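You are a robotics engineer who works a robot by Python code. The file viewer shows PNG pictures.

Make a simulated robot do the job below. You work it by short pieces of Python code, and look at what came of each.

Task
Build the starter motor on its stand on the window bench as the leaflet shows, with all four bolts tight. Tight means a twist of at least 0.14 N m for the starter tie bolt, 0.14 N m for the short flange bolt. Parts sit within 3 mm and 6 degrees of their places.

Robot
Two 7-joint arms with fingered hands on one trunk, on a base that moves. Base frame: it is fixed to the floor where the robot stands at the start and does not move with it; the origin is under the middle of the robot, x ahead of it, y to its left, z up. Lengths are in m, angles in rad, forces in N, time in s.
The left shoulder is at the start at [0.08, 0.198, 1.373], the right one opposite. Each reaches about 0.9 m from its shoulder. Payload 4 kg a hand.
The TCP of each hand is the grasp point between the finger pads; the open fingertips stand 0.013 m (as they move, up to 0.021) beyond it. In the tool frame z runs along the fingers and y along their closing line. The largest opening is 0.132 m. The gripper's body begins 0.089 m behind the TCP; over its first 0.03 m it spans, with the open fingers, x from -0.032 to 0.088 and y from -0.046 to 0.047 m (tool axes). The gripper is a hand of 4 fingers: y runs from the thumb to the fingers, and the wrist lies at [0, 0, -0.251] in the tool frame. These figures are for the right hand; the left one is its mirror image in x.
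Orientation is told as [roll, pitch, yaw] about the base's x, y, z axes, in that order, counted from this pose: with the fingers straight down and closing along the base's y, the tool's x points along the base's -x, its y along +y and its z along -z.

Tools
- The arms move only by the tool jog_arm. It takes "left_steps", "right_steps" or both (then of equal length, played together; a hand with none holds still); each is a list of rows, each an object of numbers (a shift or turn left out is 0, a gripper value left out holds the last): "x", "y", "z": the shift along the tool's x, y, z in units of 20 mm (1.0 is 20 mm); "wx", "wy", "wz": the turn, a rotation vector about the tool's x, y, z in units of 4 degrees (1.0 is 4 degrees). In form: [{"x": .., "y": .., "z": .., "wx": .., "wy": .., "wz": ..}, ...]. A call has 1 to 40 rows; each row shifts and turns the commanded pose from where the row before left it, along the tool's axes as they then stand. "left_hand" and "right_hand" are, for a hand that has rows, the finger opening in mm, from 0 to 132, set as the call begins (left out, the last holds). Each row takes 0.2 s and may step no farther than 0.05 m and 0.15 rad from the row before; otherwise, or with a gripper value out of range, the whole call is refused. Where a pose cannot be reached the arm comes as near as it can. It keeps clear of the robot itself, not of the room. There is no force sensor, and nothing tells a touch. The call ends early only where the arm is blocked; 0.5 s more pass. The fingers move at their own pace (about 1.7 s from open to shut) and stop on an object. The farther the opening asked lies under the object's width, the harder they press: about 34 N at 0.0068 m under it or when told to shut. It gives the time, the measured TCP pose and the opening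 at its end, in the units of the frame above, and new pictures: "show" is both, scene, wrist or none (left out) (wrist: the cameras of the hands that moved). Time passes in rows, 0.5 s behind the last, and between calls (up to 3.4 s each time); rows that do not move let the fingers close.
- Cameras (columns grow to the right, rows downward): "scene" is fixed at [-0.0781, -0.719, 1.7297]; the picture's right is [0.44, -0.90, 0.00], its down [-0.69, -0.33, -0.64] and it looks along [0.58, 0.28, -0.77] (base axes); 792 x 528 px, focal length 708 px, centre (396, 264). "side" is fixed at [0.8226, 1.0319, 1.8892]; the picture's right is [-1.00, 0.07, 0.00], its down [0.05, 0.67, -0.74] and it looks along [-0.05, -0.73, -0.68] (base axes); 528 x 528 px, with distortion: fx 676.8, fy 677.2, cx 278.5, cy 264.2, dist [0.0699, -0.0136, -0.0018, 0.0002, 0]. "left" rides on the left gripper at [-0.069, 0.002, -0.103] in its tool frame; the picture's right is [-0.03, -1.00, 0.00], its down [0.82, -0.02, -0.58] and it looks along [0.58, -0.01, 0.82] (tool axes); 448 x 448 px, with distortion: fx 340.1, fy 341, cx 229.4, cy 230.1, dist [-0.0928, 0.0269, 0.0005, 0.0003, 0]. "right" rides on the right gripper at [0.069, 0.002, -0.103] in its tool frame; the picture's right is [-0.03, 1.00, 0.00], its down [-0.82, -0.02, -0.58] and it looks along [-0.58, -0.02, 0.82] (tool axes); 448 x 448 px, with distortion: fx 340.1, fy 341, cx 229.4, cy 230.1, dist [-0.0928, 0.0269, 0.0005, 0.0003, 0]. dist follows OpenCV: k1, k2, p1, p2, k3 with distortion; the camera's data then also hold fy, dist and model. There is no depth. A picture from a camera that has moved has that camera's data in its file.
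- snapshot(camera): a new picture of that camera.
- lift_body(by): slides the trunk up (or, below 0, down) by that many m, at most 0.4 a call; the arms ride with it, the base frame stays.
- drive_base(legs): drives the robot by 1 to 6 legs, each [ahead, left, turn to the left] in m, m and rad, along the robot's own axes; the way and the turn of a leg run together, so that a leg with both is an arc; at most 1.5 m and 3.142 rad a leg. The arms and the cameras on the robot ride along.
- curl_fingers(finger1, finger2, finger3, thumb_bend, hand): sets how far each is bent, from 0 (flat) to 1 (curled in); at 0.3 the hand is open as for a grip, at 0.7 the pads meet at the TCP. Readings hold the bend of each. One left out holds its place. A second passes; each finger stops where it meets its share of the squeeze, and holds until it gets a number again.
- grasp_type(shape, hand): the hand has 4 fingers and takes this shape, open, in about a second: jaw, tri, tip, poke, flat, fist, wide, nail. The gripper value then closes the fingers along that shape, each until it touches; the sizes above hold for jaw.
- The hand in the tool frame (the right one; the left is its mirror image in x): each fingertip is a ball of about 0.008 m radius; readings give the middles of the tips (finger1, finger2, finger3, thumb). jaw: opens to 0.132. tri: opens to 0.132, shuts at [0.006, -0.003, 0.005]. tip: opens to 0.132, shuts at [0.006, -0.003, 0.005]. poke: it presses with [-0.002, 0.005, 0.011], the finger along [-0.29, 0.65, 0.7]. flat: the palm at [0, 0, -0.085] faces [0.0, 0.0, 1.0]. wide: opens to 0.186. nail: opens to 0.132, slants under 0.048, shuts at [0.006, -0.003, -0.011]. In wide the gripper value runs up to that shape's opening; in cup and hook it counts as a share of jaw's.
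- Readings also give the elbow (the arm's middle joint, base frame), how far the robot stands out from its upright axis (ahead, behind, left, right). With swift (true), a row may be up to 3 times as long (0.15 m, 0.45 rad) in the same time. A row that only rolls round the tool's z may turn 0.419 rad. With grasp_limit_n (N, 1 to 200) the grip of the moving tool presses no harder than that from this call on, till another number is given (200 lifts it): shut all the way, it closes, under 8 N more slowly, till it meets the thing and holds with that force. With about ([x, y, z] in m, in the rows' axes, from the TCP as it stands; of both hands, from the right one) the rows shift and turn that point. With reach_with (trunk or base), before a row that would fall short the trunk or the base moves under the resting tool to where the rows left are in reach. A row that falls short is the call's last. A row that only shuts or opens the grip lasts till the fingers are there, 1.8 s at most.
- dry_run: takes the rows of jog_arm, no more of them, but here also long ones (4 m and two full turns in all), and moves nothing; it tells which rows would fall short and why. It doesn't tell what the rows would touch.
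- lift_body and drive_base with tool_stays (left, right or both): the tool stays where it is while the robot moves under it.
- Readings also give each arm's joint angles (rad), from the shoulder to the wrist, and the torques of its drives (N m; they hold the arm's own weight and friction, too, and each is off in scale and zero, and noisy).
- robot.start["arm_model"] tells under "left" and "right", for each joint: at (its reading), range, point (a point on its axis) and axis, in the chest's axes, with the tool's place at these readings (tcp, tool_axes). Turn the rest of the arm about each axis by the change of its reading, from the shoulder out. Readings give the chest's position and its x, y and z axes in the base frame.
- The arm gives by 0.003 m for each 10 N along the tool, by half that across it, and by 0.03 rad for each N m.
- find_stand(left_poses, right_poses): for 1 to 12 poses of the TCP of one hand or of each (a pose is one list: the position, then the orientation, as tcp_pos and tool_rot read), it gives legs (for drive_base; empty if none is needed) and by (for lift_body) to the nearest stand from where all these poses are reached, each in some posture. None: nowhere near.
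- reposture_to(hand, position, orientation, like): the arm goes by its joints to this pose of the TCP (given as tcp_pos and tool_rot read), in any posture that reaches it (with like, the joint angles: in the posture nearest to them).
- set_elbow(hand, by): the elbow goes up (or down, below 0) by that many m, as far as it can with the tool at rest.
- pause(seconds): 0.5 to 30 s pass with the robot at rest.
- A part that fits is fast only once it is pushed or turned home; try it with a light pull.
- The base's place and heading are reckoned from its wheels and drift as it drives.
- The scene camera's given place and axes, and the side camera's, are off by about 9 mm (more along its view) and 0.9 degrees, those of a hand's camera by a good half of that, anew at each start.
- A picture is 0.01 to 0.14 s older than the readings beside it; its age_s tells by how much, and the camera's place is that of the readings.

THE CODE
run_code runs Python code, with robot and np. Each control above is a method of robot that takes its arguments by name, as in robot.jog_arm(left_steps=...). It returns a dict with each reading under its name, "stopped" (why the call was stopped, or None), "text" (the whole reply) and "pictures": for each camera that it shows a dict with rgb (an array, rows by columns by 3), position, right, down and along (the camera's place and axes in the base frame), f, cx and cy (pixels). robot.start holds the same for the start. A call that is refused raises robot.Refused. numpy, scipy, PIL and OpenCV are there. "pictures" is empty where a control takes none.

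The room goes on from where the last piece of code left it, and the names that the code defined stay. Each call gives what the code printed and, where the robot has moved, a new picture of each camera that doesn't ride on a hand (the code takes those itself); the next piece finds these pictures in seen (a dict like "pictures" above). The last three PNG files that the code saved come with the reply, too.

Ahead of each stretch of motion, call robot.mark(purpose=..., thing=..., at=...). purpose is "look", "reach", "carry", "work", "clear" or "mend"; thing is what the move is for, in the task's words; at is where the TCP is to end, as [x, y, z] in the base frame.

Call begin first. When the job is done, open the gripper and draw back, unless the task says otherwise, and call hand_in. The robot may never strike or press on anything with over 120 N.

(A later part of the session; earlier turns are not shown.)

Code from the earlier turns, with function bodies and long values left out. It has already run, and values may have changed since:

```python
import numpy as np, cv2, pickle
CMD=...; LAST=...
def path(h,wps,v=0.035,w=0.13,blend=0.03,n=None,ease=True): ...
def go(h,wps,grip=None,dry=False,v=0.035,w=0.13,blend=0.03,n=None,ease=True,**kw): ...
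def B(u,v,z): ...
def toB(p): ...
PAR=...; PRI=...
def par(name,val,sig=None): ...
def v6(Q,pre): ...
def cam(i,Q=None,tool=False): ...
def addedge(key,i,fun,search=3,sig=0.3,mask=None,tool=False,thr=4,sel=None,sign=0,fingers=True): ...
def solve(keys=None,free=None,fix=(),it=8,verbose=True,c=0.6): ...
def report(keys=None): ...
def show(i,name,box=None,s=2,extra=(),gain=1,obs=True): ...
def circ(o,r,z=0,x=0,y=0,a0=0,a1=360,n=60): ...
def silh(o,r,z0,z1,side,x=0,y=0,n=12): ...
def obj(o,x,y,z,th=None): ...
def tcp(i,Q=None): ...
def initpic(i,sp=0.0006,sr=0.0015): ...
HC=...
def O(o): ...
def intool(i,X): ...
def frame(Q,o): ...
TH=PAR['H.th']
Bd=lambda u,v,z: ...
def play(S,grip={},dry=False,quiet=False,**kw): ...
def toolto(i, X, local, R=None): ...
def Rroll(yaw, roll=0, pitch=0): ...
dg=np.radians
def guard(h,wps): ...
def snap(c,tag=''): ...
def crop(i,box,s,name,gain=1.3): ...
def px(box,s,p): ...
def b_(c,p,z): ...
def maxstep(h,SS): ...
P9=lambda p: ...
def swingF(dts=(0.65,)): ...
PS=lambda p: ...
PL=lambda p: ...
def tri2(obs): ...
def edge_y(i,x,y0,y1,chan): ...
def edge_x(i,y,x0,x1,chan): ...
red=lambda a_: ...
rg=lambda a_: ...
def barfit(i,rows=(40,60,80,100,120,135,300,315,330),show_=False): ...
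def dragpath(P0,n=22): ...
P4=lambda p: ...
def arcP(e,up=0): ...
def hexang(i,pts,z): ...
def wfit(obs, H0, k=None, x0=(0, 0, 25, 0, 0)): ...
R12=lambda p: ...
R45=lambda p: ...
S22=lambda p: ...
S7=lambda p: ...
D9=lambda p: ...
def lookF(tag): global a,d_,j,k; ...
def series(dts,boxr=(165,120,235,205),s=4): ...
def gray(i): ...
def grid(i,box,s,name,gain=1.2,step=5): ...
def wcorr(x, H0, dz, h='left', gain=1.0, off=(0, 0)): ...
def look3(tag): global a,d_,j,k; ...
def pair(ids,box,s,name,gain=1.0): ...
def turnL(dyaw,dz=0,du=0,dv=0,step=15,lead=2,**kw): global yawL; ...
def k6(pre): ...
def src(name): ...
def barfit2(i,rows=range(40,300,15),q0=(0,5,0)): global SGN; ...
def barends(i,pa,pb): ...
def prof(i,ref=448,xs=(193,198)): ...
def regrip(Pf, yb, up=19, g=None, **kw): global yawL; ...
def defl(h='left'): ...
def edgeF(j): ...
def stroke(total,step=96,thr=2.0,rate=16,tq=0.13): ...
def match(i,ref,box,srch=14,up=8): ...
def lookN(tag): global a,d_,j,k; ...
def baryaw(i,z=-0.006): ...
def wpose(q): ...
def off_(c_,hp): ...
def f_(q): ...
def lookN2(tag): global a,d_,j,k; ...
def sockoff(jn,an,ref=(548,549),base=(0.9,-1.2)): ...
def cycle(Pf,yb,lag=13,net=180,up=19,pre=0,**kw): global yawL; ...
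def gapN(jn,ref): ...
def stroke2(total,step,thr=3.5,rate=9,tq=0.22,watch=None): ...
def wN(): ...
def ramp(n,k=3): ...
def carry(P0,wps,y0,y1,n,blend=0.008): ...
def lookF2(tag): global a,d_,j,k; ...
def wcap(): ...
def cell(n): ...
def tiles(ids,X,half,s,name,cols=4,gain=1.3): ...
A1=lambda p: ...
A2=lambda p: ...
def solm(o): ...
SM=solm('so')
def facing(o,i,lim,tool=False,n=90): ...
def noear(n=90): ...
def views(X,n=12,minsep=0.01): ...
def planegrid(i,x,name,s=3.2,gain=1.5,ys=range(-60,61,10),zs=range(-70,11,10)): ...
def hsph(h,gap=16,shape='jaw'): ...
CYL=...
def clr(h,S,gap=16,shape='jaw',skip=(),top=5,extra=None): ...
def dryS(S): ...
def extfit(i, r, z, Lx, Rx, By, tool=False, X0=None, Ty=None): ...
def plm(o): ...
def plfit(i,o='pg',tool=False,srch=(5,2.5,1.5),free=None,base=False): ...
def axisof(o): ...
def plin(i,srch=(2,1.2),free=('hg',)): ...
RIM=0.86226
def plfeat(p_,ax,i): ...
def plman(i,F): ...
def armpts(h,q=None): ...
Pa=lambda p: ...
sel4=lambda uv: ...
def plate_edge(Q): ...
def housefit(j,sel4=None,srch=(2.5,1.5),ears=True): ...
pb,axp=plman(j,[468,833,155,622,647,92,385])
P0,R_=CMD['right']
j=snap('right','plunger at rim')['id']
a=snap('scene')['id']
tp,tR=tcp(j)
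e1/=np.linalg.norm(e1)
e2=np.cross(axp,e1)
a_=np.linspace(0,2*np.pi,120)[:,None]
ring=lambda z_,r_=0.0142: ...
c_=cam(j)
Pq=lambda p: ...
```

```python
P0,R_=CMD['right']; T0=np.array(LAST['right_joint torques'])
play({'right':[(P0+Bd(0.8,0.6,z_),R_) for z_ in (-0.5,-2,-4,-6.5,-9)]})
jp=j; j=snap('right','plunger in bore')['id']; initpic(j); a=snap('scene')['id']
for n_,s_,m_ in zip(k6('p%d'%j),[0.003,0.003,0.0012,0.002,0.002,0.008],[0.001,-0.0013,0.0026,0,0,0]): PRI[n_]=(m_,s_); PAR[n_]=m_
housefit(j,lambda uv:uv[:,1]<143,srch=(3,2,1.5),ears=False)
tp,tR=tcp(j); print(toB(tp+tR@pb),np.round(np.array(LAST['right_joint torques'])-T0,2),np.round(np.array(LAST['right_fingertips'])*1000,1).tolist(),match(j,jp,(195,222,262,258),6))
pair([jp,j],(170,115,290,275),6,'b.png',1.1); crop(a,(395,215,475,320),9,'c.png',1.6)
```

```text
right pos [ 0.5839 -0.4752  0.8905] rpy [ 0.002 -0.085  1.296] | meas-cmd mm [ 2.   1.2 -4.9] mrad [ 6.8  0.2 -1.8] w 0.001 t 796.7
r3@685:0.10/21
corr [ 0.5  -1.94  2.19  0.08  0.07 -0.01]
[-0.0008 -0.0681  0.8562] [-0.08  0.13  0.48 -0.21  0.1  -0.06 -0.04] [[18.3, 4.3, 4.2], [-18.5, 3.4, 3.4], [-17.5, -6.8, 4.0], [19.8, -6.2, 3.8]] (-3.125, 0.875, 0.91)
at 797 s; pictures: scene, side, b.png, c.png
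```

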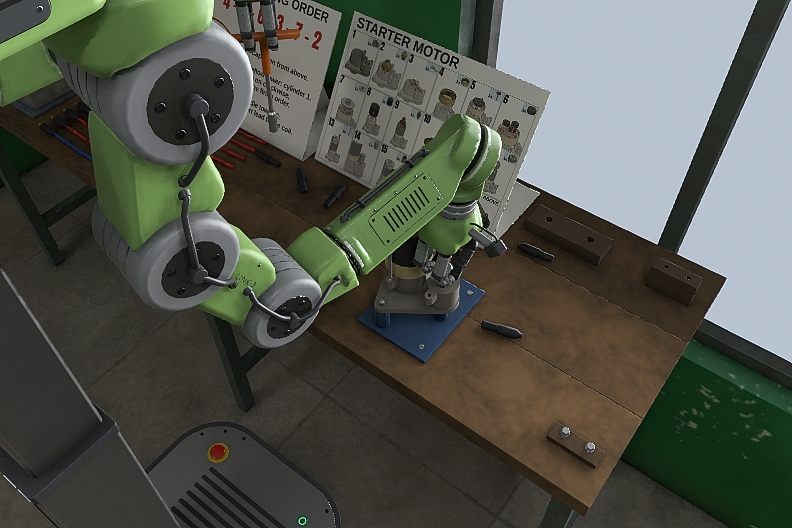

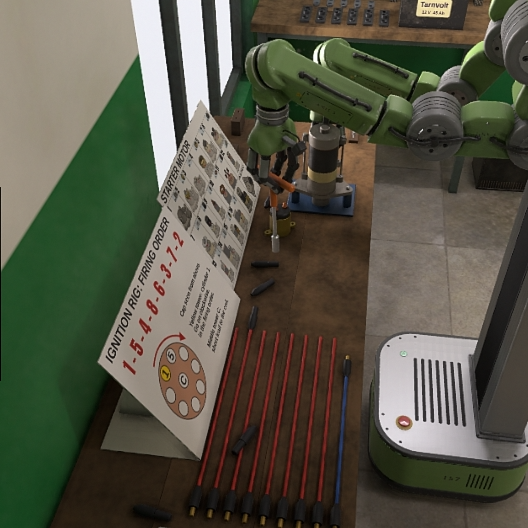

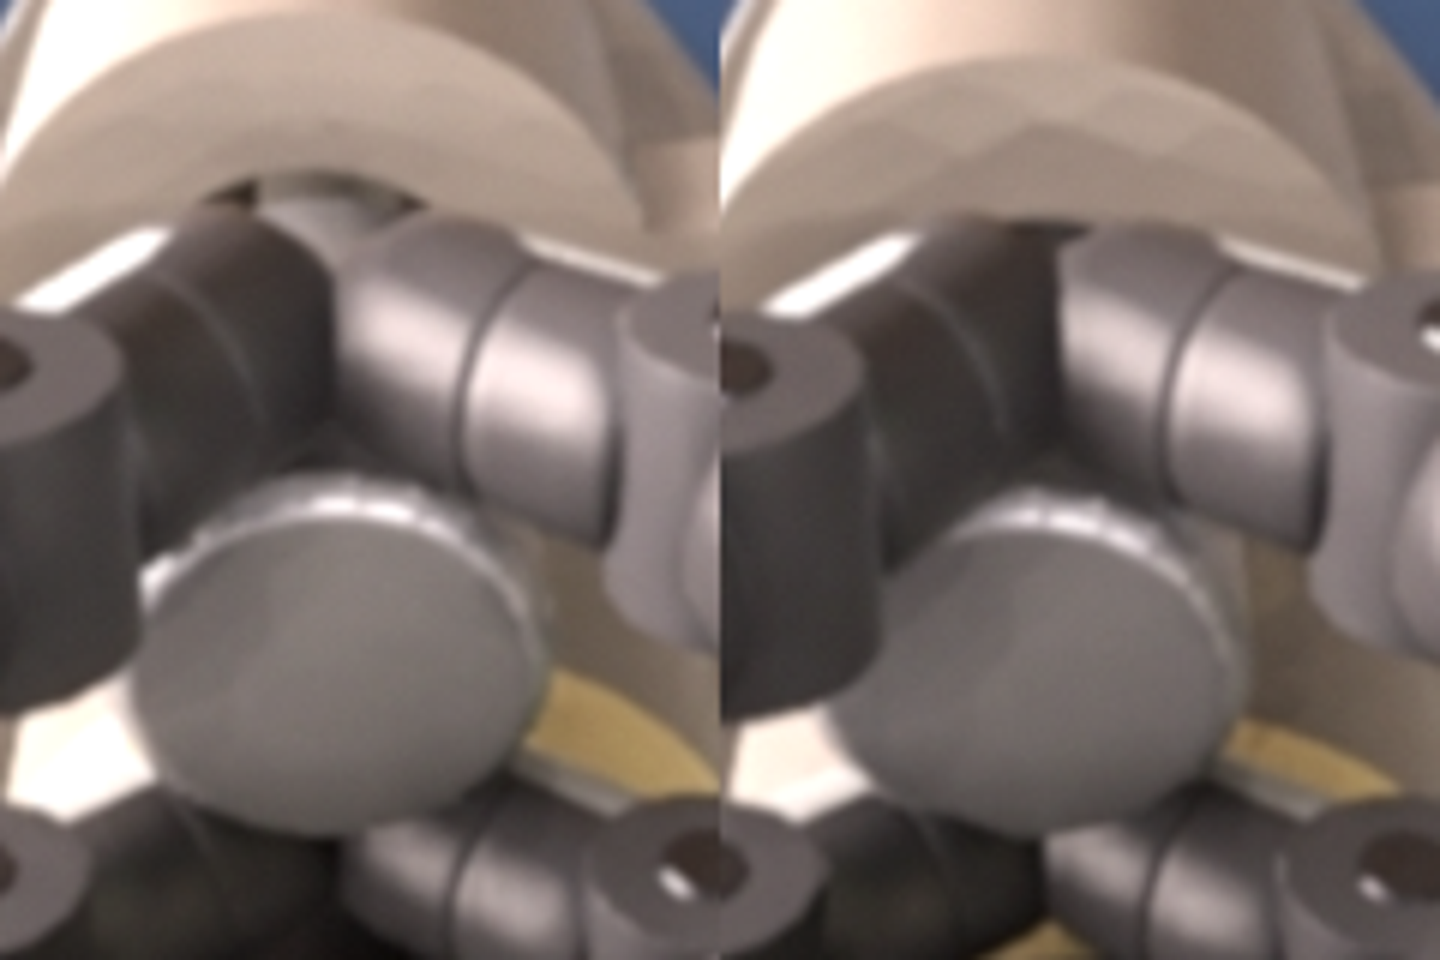

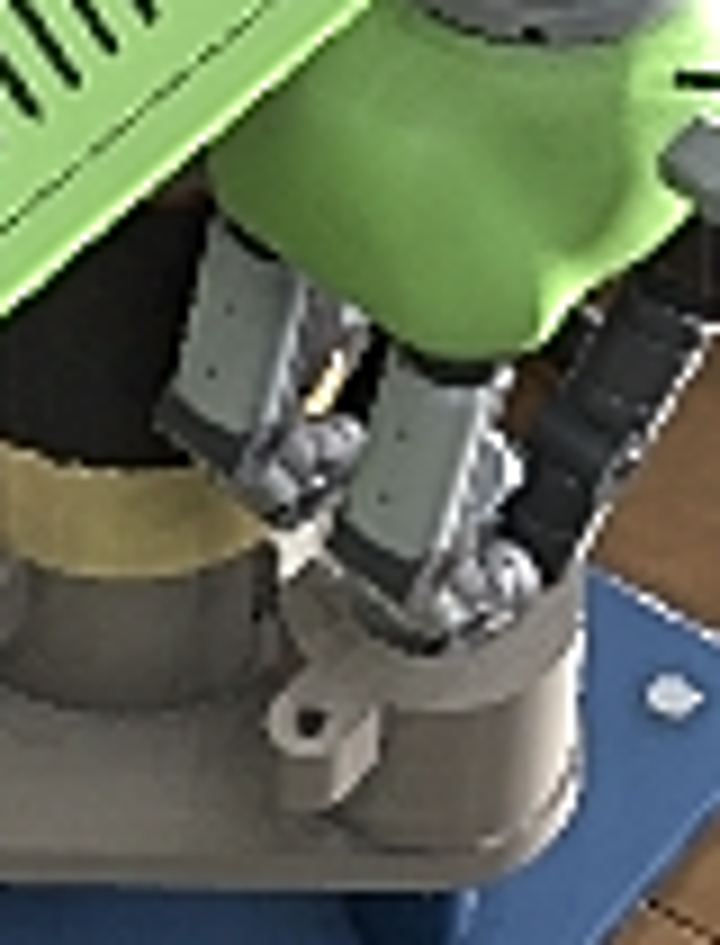

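```python
P0,R_=CMD['right']; T0=np.array(LAST['right_joint torques'])
play({'right':[(P0+Bd(0.5,0,z_),R_) for z_ in (-2,-5,-8,-10.5,-11.5)]})
jp=j; j=snap('right','plunger down')['id']; initpic(j); a=snap('scene')['id']
for n_,s_,m_ in zip(k6('p%d'%j),[0.003,0.003,0.0012,0.002,0.002,0.008],[0.0007,-0.0016,0.0023,0,0,0]): PRI[n_]=(m_,s_); PAR[n_]=m_
housefit(j,lambda uv:uv[:,1]<143,srch=(3,2,1.5),ears=False)
tp,tR=tcp(j); print(toB(tp+tR@pb),np.round(np.array(LAST['right_joint torques'])-T0,2),np.round(np.array(LAST['right_fingertips'])*1000,1).tolist(),match(j,jp,(195,222,262,258),6))
pair([jp,j],(170,115,290,275),6,'b.png',1.1); crop(a,(395,215,475,320),9,'c.png',1.6)
```

```text
right pos [ 0.5843 -0.4761  0.881 ] rpy [ 0.    -0.085  1.296] | meas-cmd mm [ 2.   0.4 -2.9] mrad [ 6.2 -1.7 -1.9] w 0.0011 t 797.9
r3@687:0.15/15
corr [ 0.39 -2.09  1.8   0.08 -0.01 -0.01]
[-0.0004 -0.0683  0.8472] [-0.82 -0.73 -2.17 -1.37  0.47  0.62 -0.03] [[18.3, 4.3, 4.2], [-18.5, 3.4, 3.4], [-17.5, -6.8, 4.0], [19.8, -6.2, 3.8]] (0.375, 0.75, 0.96)
at 798 s; pictures: scene, side, b.png, c.png
```

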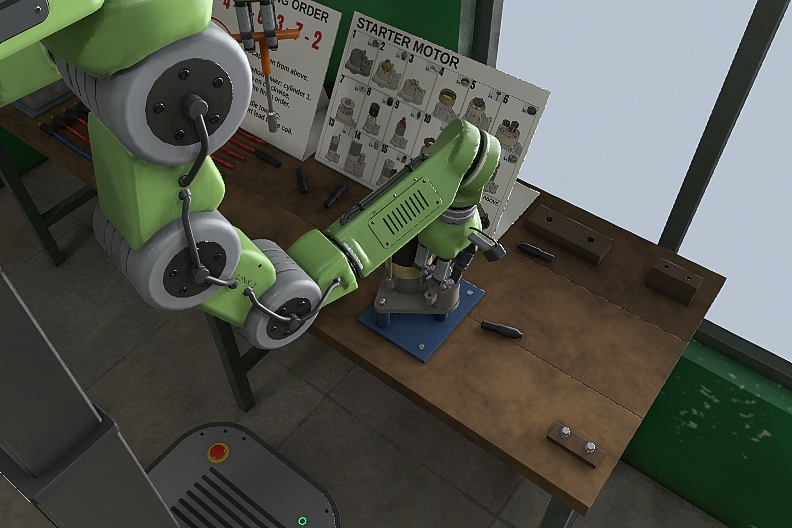

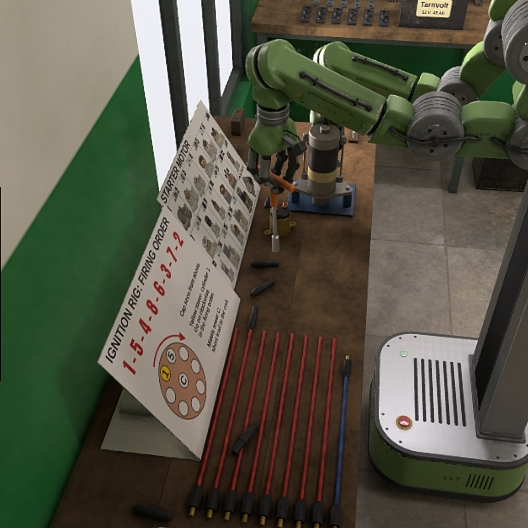

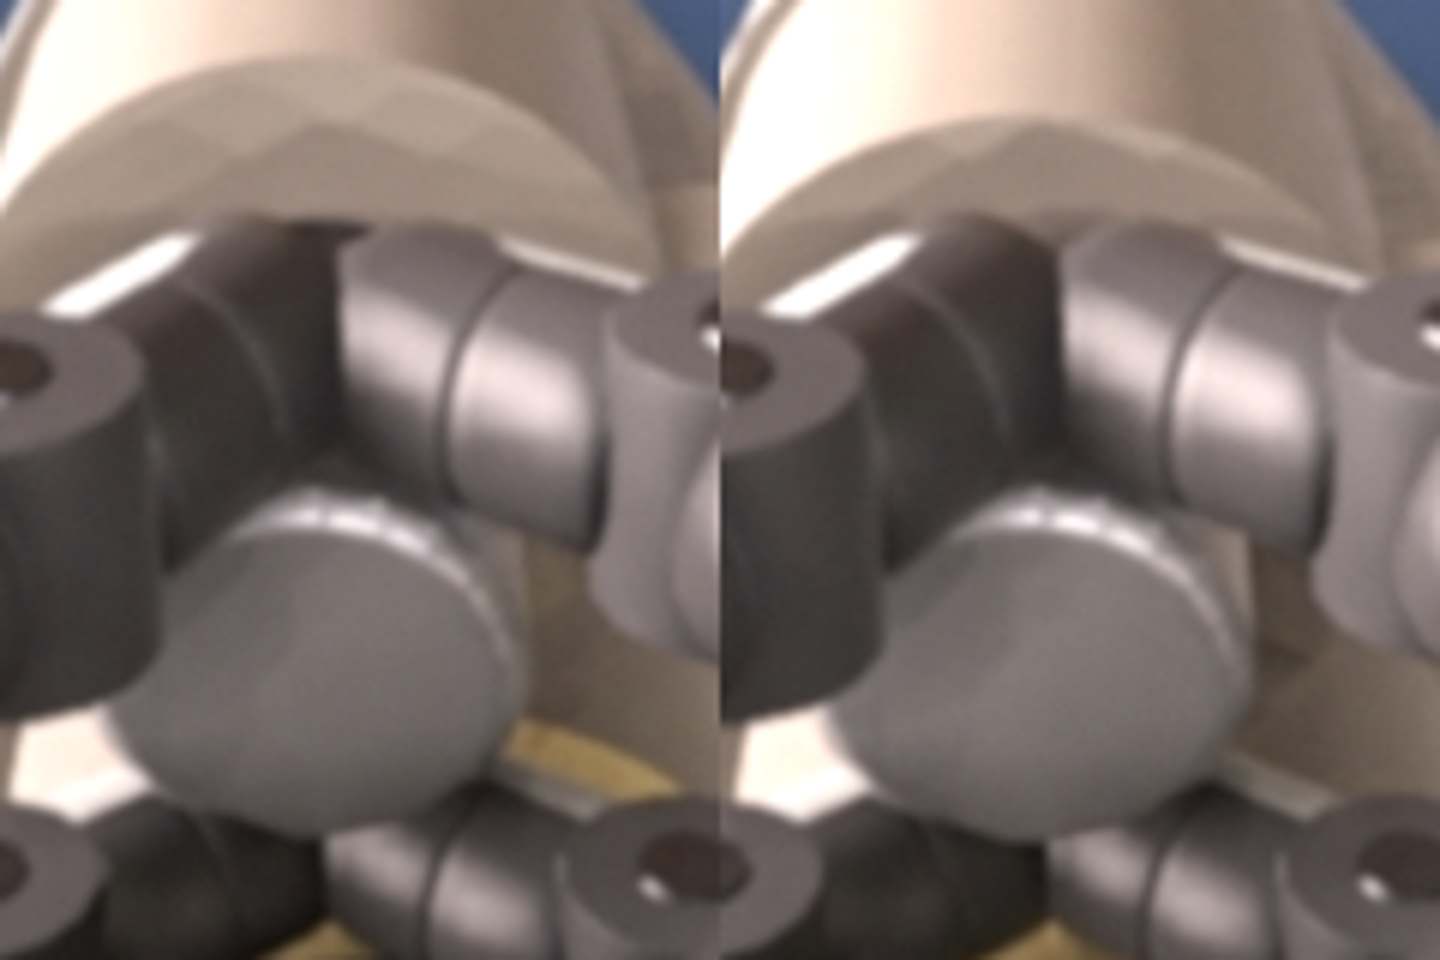

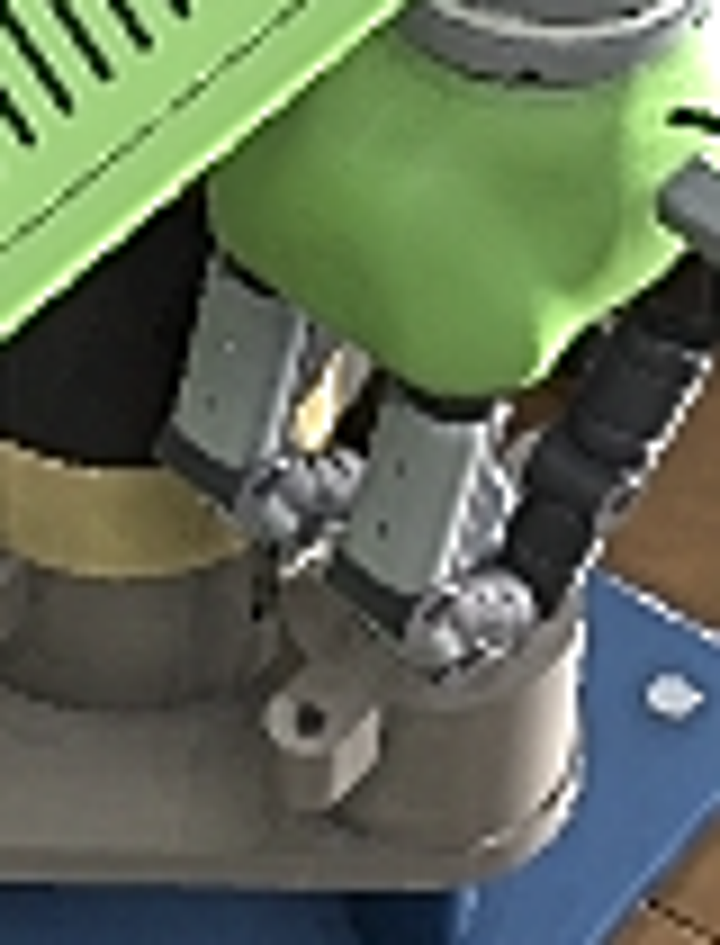

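```python
P0,R_=CMD['right']; robot.mark(purpose='clear',thing='plunger',at=(P0+Bd(0,-8,34)).tolist())
play({'right':[(P0+Bd(0,0,z_),R_) for z_ in (1,1.5,1.5)]+[(P0+Bd(0,v_,z_),R_) for v_,z_ in ((0,5),(-1,14),(-4,25),(-8,33))]},{'right':34})
j=snap('right','plunger seated')['id']; initpic(j); a=snap('scene')['id']
for n_,s_,m_ in zip(k6('p%d'%j),[0.003,0.003,0.0012,0.002,0.002,0.008],[0.0007,-0.0016,0.0023,0,0,0]): PRI[n_]=(m_,s_); PAR[n_]=m_
housefit(j,lambda uv:uv[:,1]<0,srch=(4,2,1.5),ears=True)
X=B(0,-0.068,RIM-0.0165); obj('pg2',*X); par('pg2.tx',0,0.03); par('pg2.ty',0,0.03); PRI['pg2.x']=(X[0],0.0003); PRI['pg2.y']=(X[1],0.0003); PRI['pg2.z']=(X[2],0.004)
show(j,'a.png',(120,70,350,260),6,extra=[plm('pg2')['top'],plm('pg2')['rim'],HC['r4']],gain=1.1); crop(a,(395,215,475,320),9,'c.png',1.6)
```

```text
right pos [ 0.5833 -0.4847  0.9118] rpy [ 0.    -0.085  1.296] | meas-cmd mm [ 2.5 -0.4 -5.1] mrad [ 6.2 -1.7 -1.9] w 0.0343 t 799.8
r3@689:0.08/25
corr [ 0.77 -1.47  2.53 -0.02 -0.05 -0.03]
at 800 s; pictures: scene, side, a.png, c.png
```

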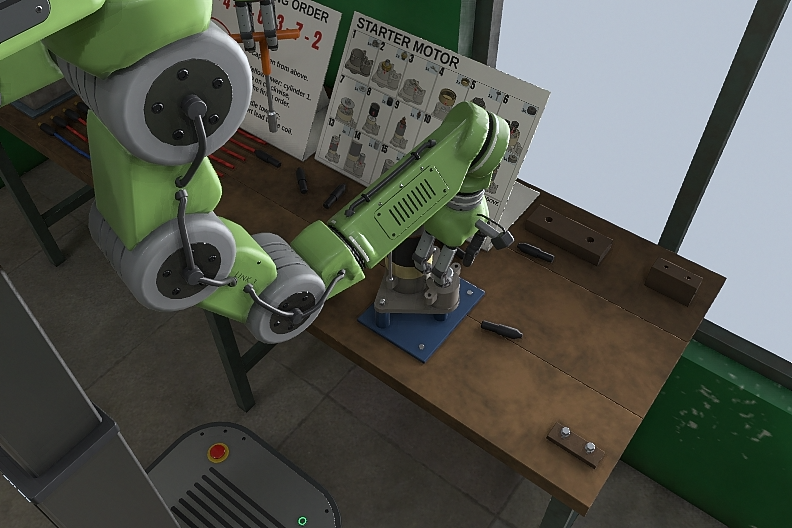

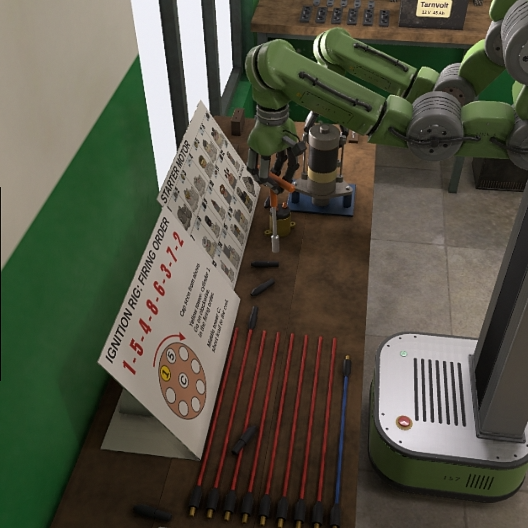

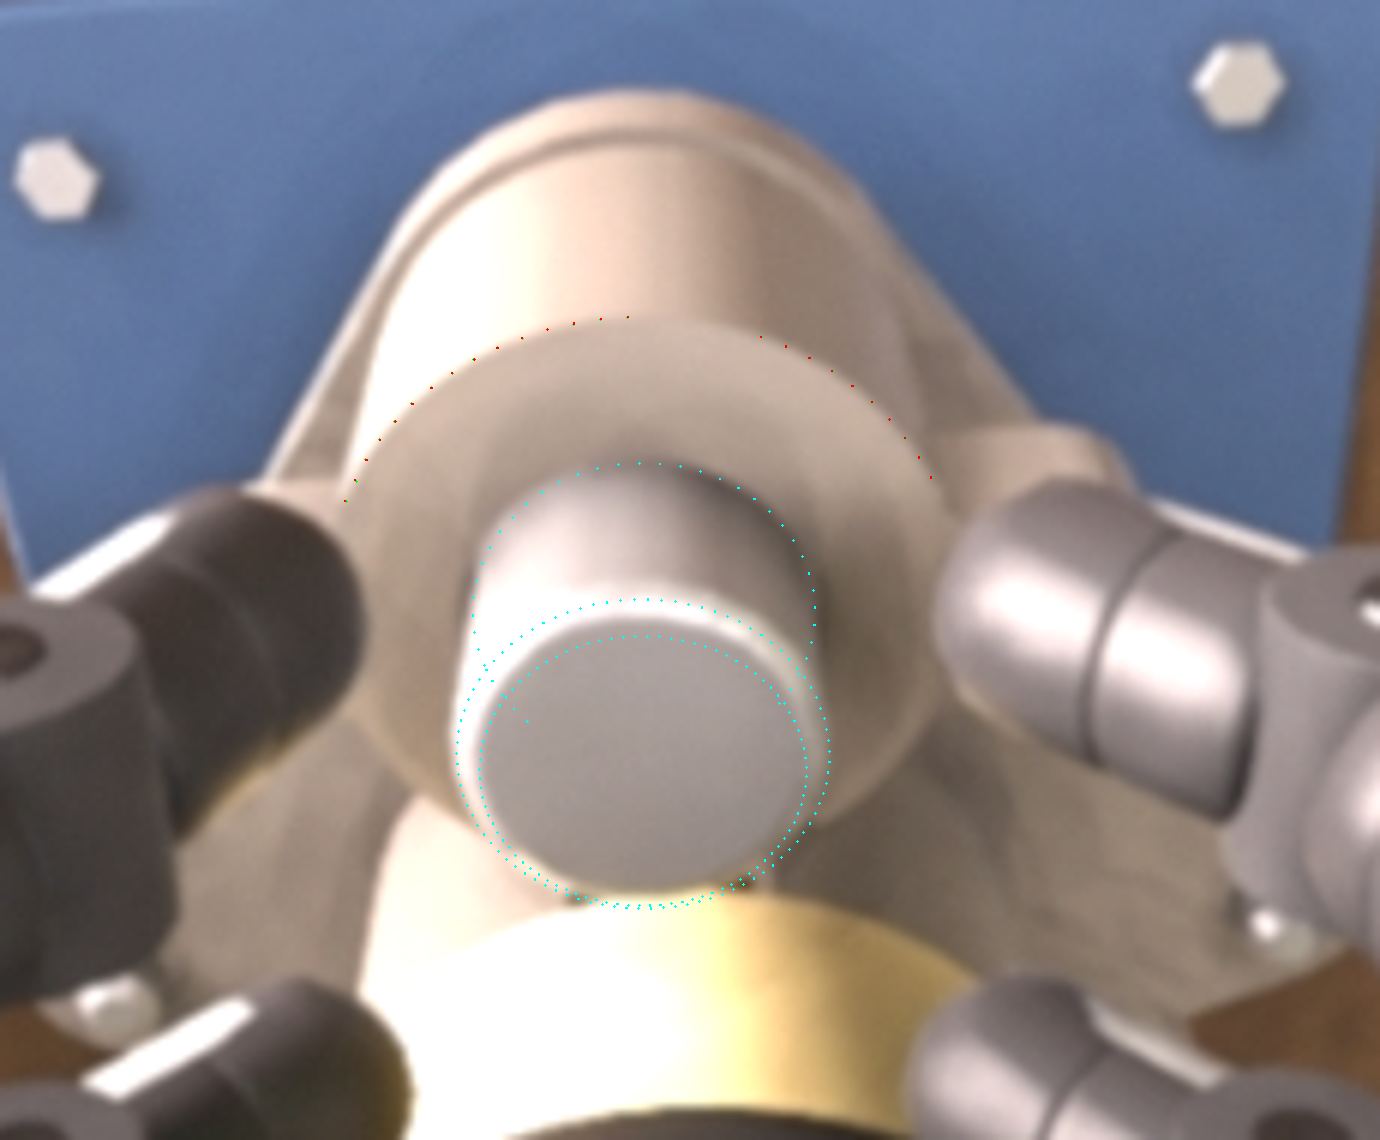

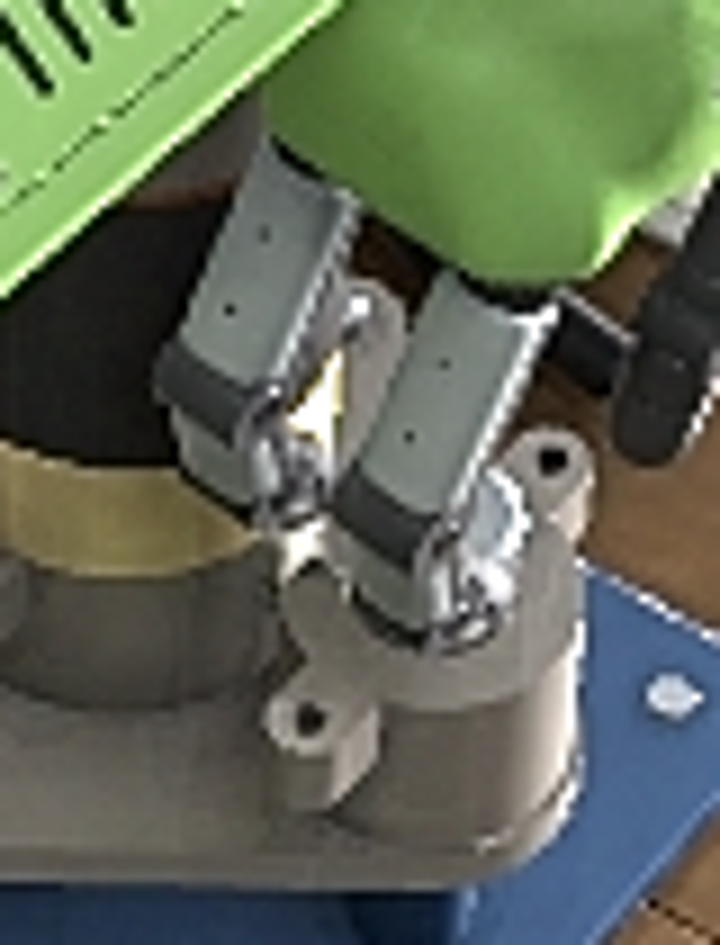

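```python
CYL['plunger']=(0,-0.068,0.0145,0.84,0.884)
Ry=lambda y_,p_=0:Rroll(TH+dg(y_),0,dg(p_))
OFFR=np.array([0.003,-0.001,-0.004])
SO0=O('so').copy(); PS=SO0+[0,0,0.051+0.005+0.045]-OFFR
S=path('right',[(B(0.035,-0.105,0.945),Ry(92,-3)),(B(0.135,-0.06,0.95),Ry(105)),(B(0.135,0.07,0.93),Ry(128)),(PS+[0,0,0.02],Ry(138)),(PS,Ry(138))],v=0.03,blend=0.04)
print(len(S),maxstep('right',S)); clr('right',S,gap=62); guard('right',S[::3]); r=dryS({'right':S})
```

```text
18 [np.float64(0.028497860585613845), np.float64(0.08697499442272975)]
right clear: [('earF', 8.1, 9, [-18, 60, -41]), ('tieF', 15.9, 10, [-18, 60, -41]), ('term', 20.0, 17, [18, -39, 5]), ('yoke', 22.9, 0, [-18, 39, 5]), ('cap', 23.4, 9, [-18, 60, -41])]
guard (r,dz,margin) [(0.354, -0.499, 0.04), (0.395, -0.476, 0.047), (0.464, -0.47, 0.082), (0.484, -0.477, 0.143), (0.482, -0.498, 0.165), (0.46, -0.537, 0.165)]
every row is in reach
at 800 s; pictures: scene, side
```

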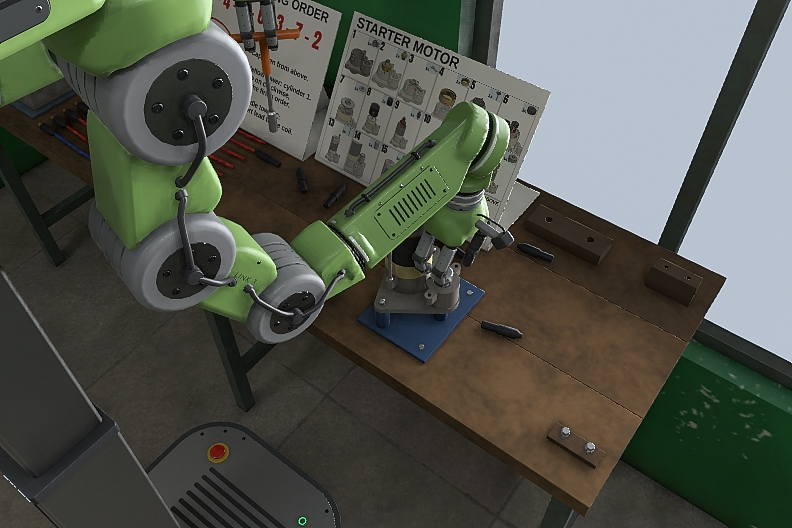

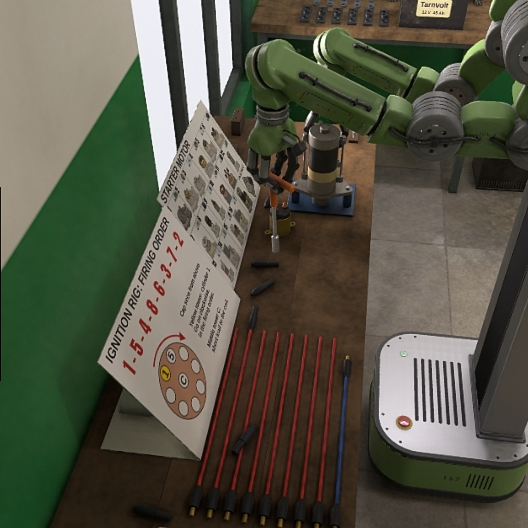

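```python
S=path('right',[(B(0.035,-0.11,0.945),Ry(92,-3)),(B(0.148,-0.065,0.95),Ry(105)),(B(0.146,0.08,0.93),Ry(128)),(PS+[0,0,0.02],Ry(138)),(PS,Ry(138))],v=0.03,blend=0.04)
clr('right',S,gap=62)
robot.mark(purpose='reach',thing='solenoid',at=(PS-[0,0,0.045]).tolist())
play({'right':S},{'right':62}); j=snap('right','solenoid hover')['id']; initpic(j); a=snap('scene')['id']; print(LAST['right_joint angles'],np.round(armpts('right')[3:6],3).tolist())
show(j,'a.png',(100,30,360,300),4,extra=list(SM.values()),gain=1.3)
X=B(0,-0.068,RIM-0.0185); obj('pg2',*X); show(a,'b.png',(405,245,475,320),12,extra=[plm('pg2')['top'],HC['r3'],HC['sN'],HC['sF']],gain=1.5)
```

```text
right clear: [('earF', 18.0, 10, [-18, 60, -41]), ('term', 20.0, 18, [18, -39, 5]), ('yoke', 23.2, 0, [-18, 39, 5]), ('tieF', 25.0, 10, [-18, 60, -41]), ('sol', 26.7, 18, [18, -39, 5])]
right pos [ 0.7166 -0.3103  0.8619] rpy [-0.001 -0.006  2.209] | meas-cmd mm [ 2.1  2.2 -3.2] mrad [5.4 2.8 3.5] w 0.061 t 803.8
[-0.291, 0.246, 0.272, 1.143, 0.688, -2.04, -3.005] [[-0.203, 0.033, 1.124], [-0.106, 0.062, 1.096], [0.092, 0.121, 1.115]]
at 804 s; pictures: scene, side, a.png, b.png
```

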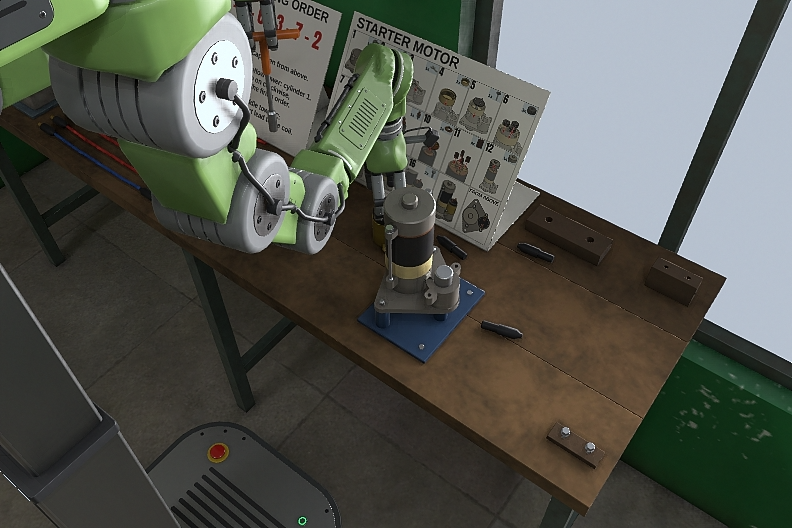

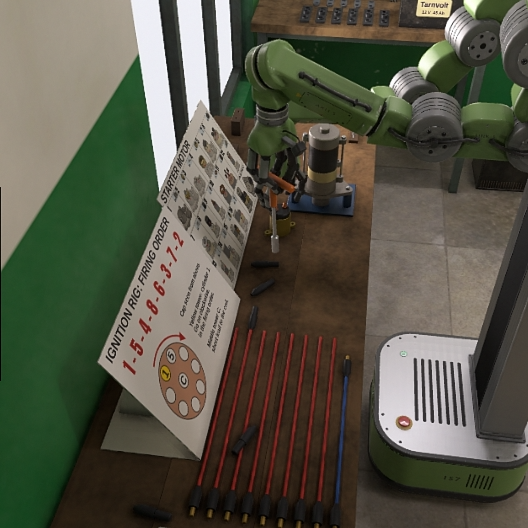

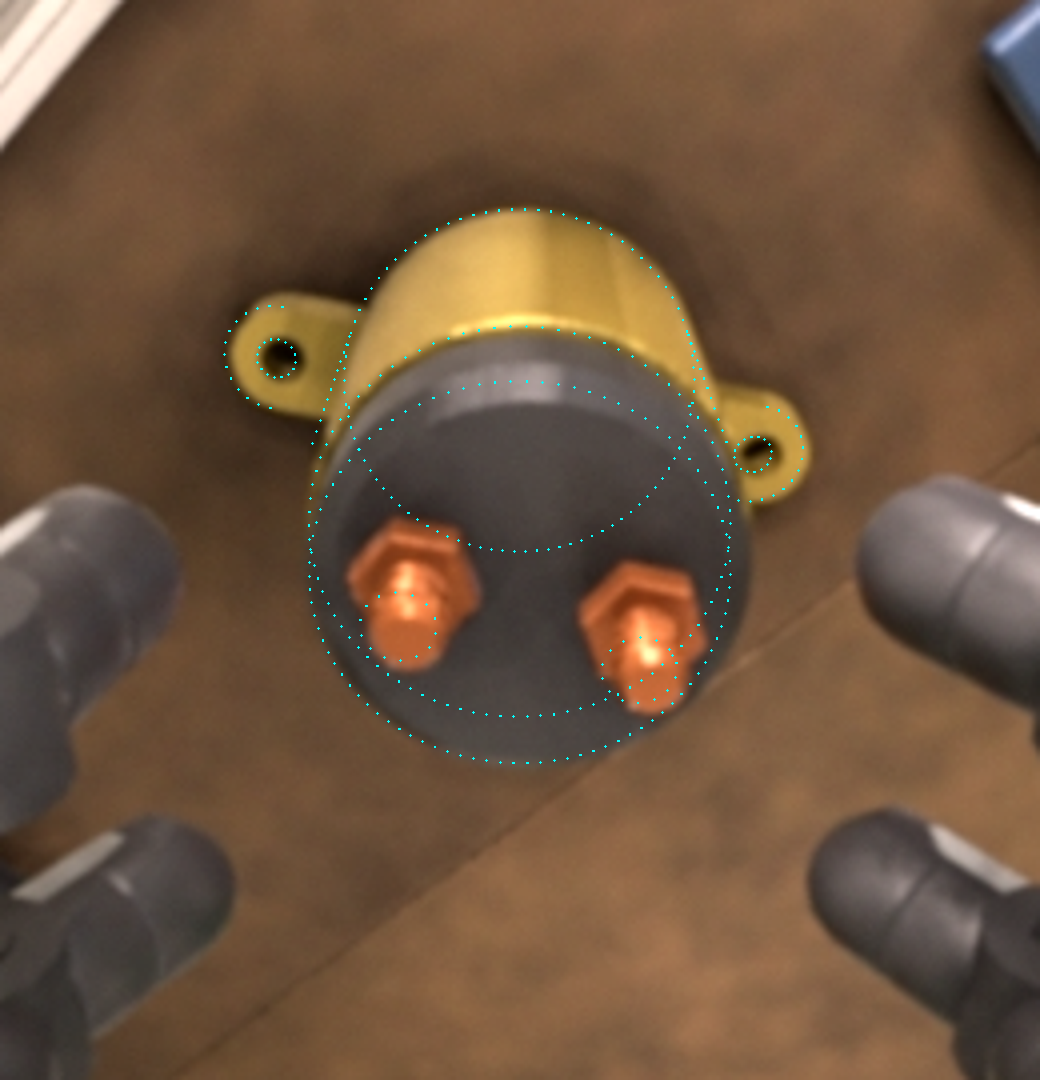

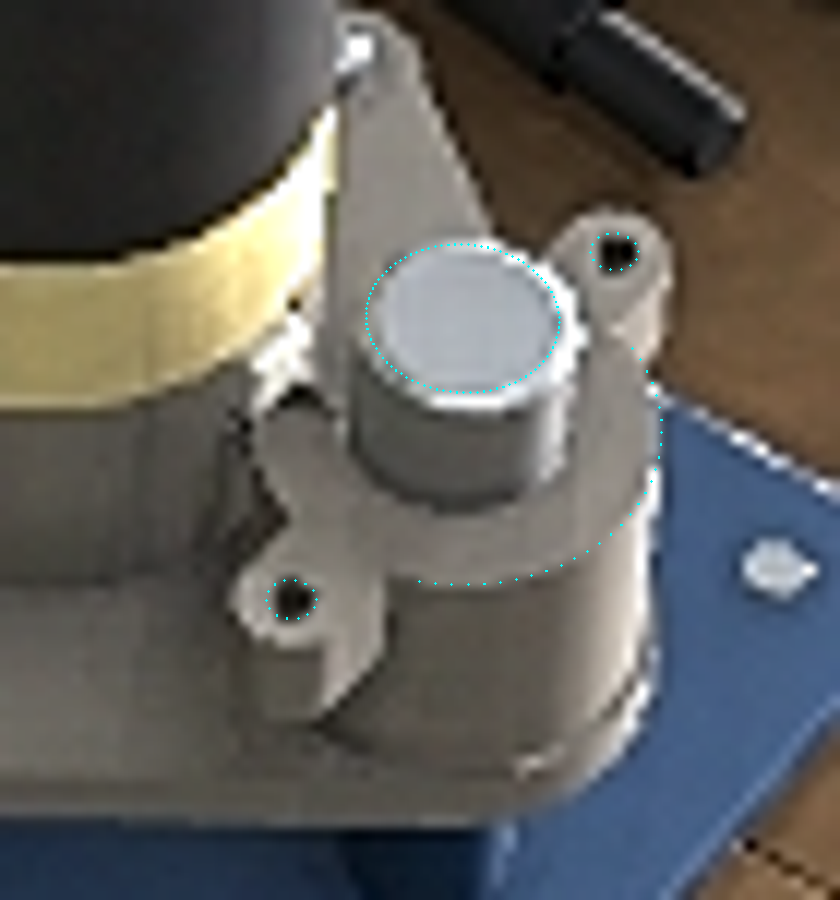

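```python
PAR['SO.r2']=0.023; PAR['SO.h2']=0.067; PAR['SO.rt']=0.003; PAR['SO.t']=0.006
par('SO.r3',0.026); par('SO.h3',0.064); par('SO.ta',0.0)
def termc(o,sg):
    a_=np.linspace(0,2*np.pi,24,endpoint=False)
    def f(Q):
        p_,R_=frame(Q,o); return p_+np.c_[sg*Q['SO.xt']*np.cos(Q['SO.ta'])+Q['SO.rt']*np.cos(a_),sg*Q['SO.xt']*np.sin(Q['SO.ta'])+Q['SO.rt']*np.sin(a_),np.full(24,Q['SO.ht'])]@R_.T
    return f
def hexc(o,sg):
    # top edge of a terminal's nut
    a_=np.concatenate([np.linspace(0.15,0.85,5)+k_ for k_ in range(6)]); k0=np.floor(a_); t_=(a_-k0)[:,None]
    def f(Q):
        p_,R_=frame(Q,o); V=lambda k_:np.c_[np.cos(k_*np.pi/3+Q['SO.na']),np.sin(k_*np.pi/3+Q['SO.na'])]*Q['SO.rn']
        xy=V(k0)*(1-t_)+V(k0+1)*t_+sg*Q['SO.xt']*np.array([np.cos(Q['SO.ta']),np.sin(Q['SO.ta'])]); return p_+np.c_[xy,np.full(len(a_),Q['SO.h2'])]@R_.T
    return f
par('SO.na',0.0); par('SO.rn',0.0075)
def solm(o):
    return dict(base=circ(o,'SO.R',0,n=90),y1=circ(o,'SO.r1','SO.h1',n=90),top=circ(o,'SO.r2','SO.h2',n=90),sh=circ(o,'SO.r3','SO.h3',n=90),sL=silh(o,'SO.R',0.012,0.05,1),sR=silh(o,'SO.R',0.012,0.05,-1),
      hA=circ(o,'SO.rh','SO.t',x=0.037,n=16),hB=circ(o,'SO.rh','SO.t',x=-0.037,n=16),eA=circ(o,'SO.re','SO.t',x=0.037,a0=-90,a1=90,n=14),eB=circ(o,'SO.re','SO.t',x=-0.037,a0=90,a1=270,n=14),
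      tA=termc(o,1),tB=termc(o,-1),nA=hexc(o,1),nB=hexc(o,-1))
SM=solm('so')
for s_ in (3,1.5):
    addedge('sob',j,SM['base'],search=s_,sel=facing('so',j,60),thr=2); keys=[('sob',j)]
    for kk in ('hA','hB','eA','eB','sL','sR'): addedge('so'+kk,j,SM[kk],search=s_,thr=2); keys.append(('so'+kk,j))
    solve(keys,free=['so.x','so.y','so.th','p%d_2'%j])
report(keys); print(toB(O('so')),np.degrees(PAR['so.th']-TH),v6(PAR,'p%d'%j)*1000)
show(j,'a.png',(145,70,315,235),7,extra=[SM[k_] for k_ in ('y1','top','sh','tA','tB','nA','nB')],gain=1.3)
```

```text
so.th=424.49(1.34) so.x=716.44(0.04) so.y=-313.92(0.05)
so.th=423.82(1.27) so.x=716.45(0.04) so.y=-313.94(0.05)
sob@691:0.33/30 sohA@691:0.88/16 sohB@691:0.74/16 soeA@691:0.07/11 soeB@691:0.16/12 sosL@691:0.53/12 sosR@691:0.36/9
[0.0935 0.1191 0.7601] 35.91650493950163 [ 0.      0.     -0.7426  0.      0.      0.    ]
at 804 s; pictures: a.png
```

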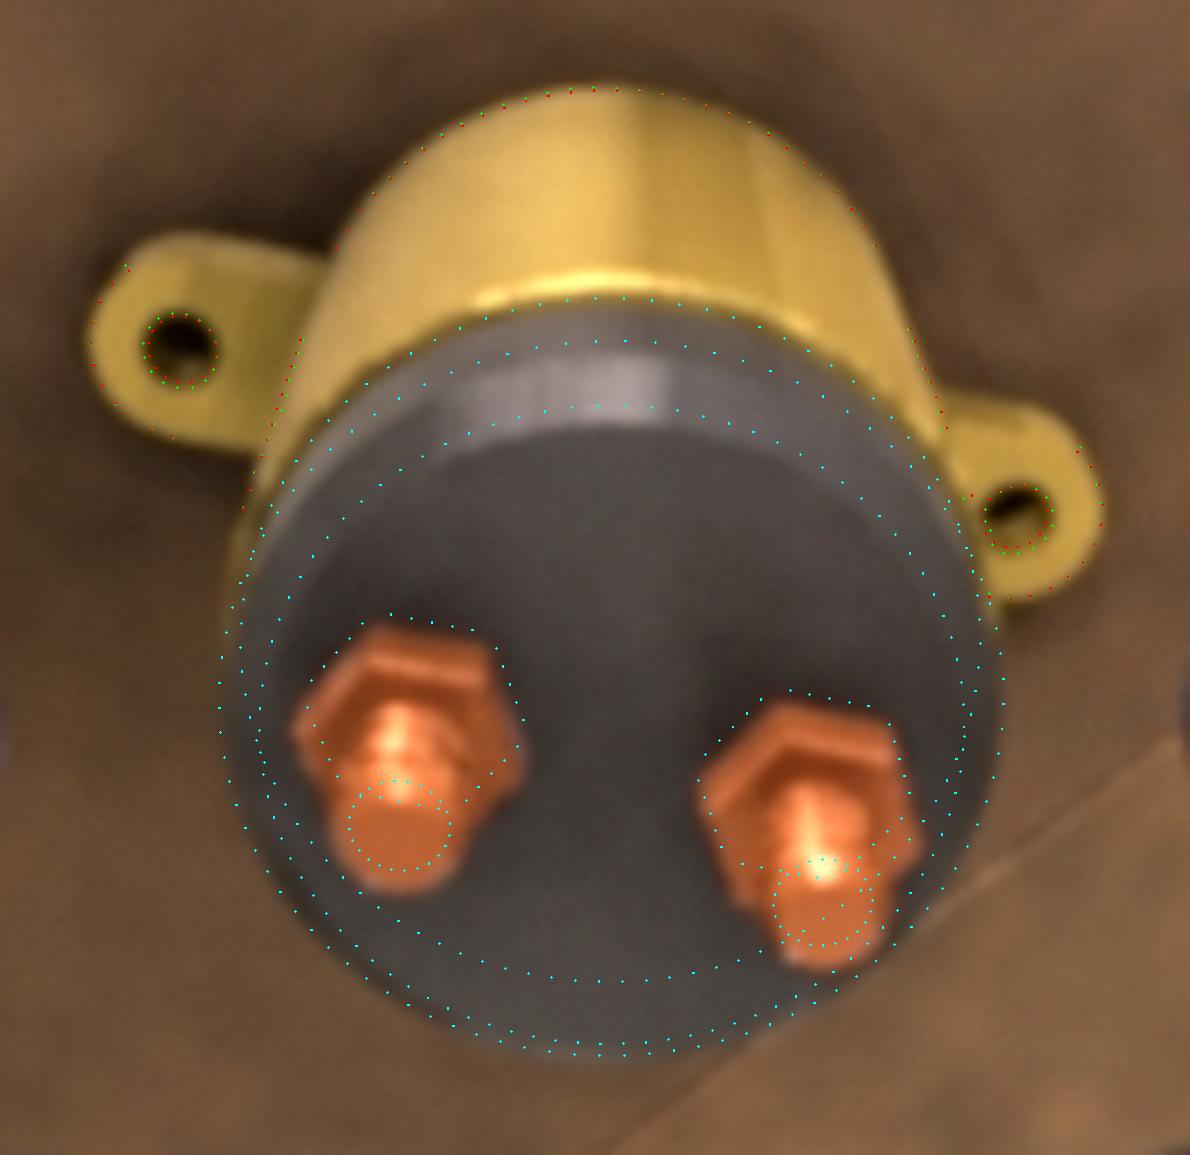

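```python
jS0=j
Rg=Ry(136); Pg=toolto(j,O('so')+[0,0,0.052],(0,0,0.005),Rg); print((Pg-CMD['right'][0])*1000)
robot.mark(purpose='reach',thing='solenoid',at=Pg.tolist())
go('right',[(Pg+[0,0,0.03],Rg),(Pg,Rg)],n=6,blend=0.006)
j=snap('right','solenoid astride')['id']; initpic(j); print(LAST['right_joint angles'],np.round(np.array(LAST['right_fingertips'])*1000,1).tolist(),intool(j,O('so')+[0,0,0.052])*1000)
show(j,'a.png',(100,80,360,380),4,extra=list(SM.values()),gain=1.3)
```

```text
[  0.021   -2.1886 -44.4117]
right pos [ 0.7164 -0.3126  0.8375] rpy [-0.003 -0.007  2.172] | meas-cmd mm [ 1.9  2.  16.8] mrad [7.5 1.5 1.4] w 0.061 t 804.9
[-0.288, 0.265, 0.23, 1.115, 0.651, -1.967, -3.014] [[17.9, 39.1, 5.4], [-17.8, 37.9, 4.4], [-17.6, -37.3, 5.8], [18.2, -38.9, 4.7]] [ 0.8329  0.3502 25.2029]
at 805 s; pictures: scene, side, a.png
```

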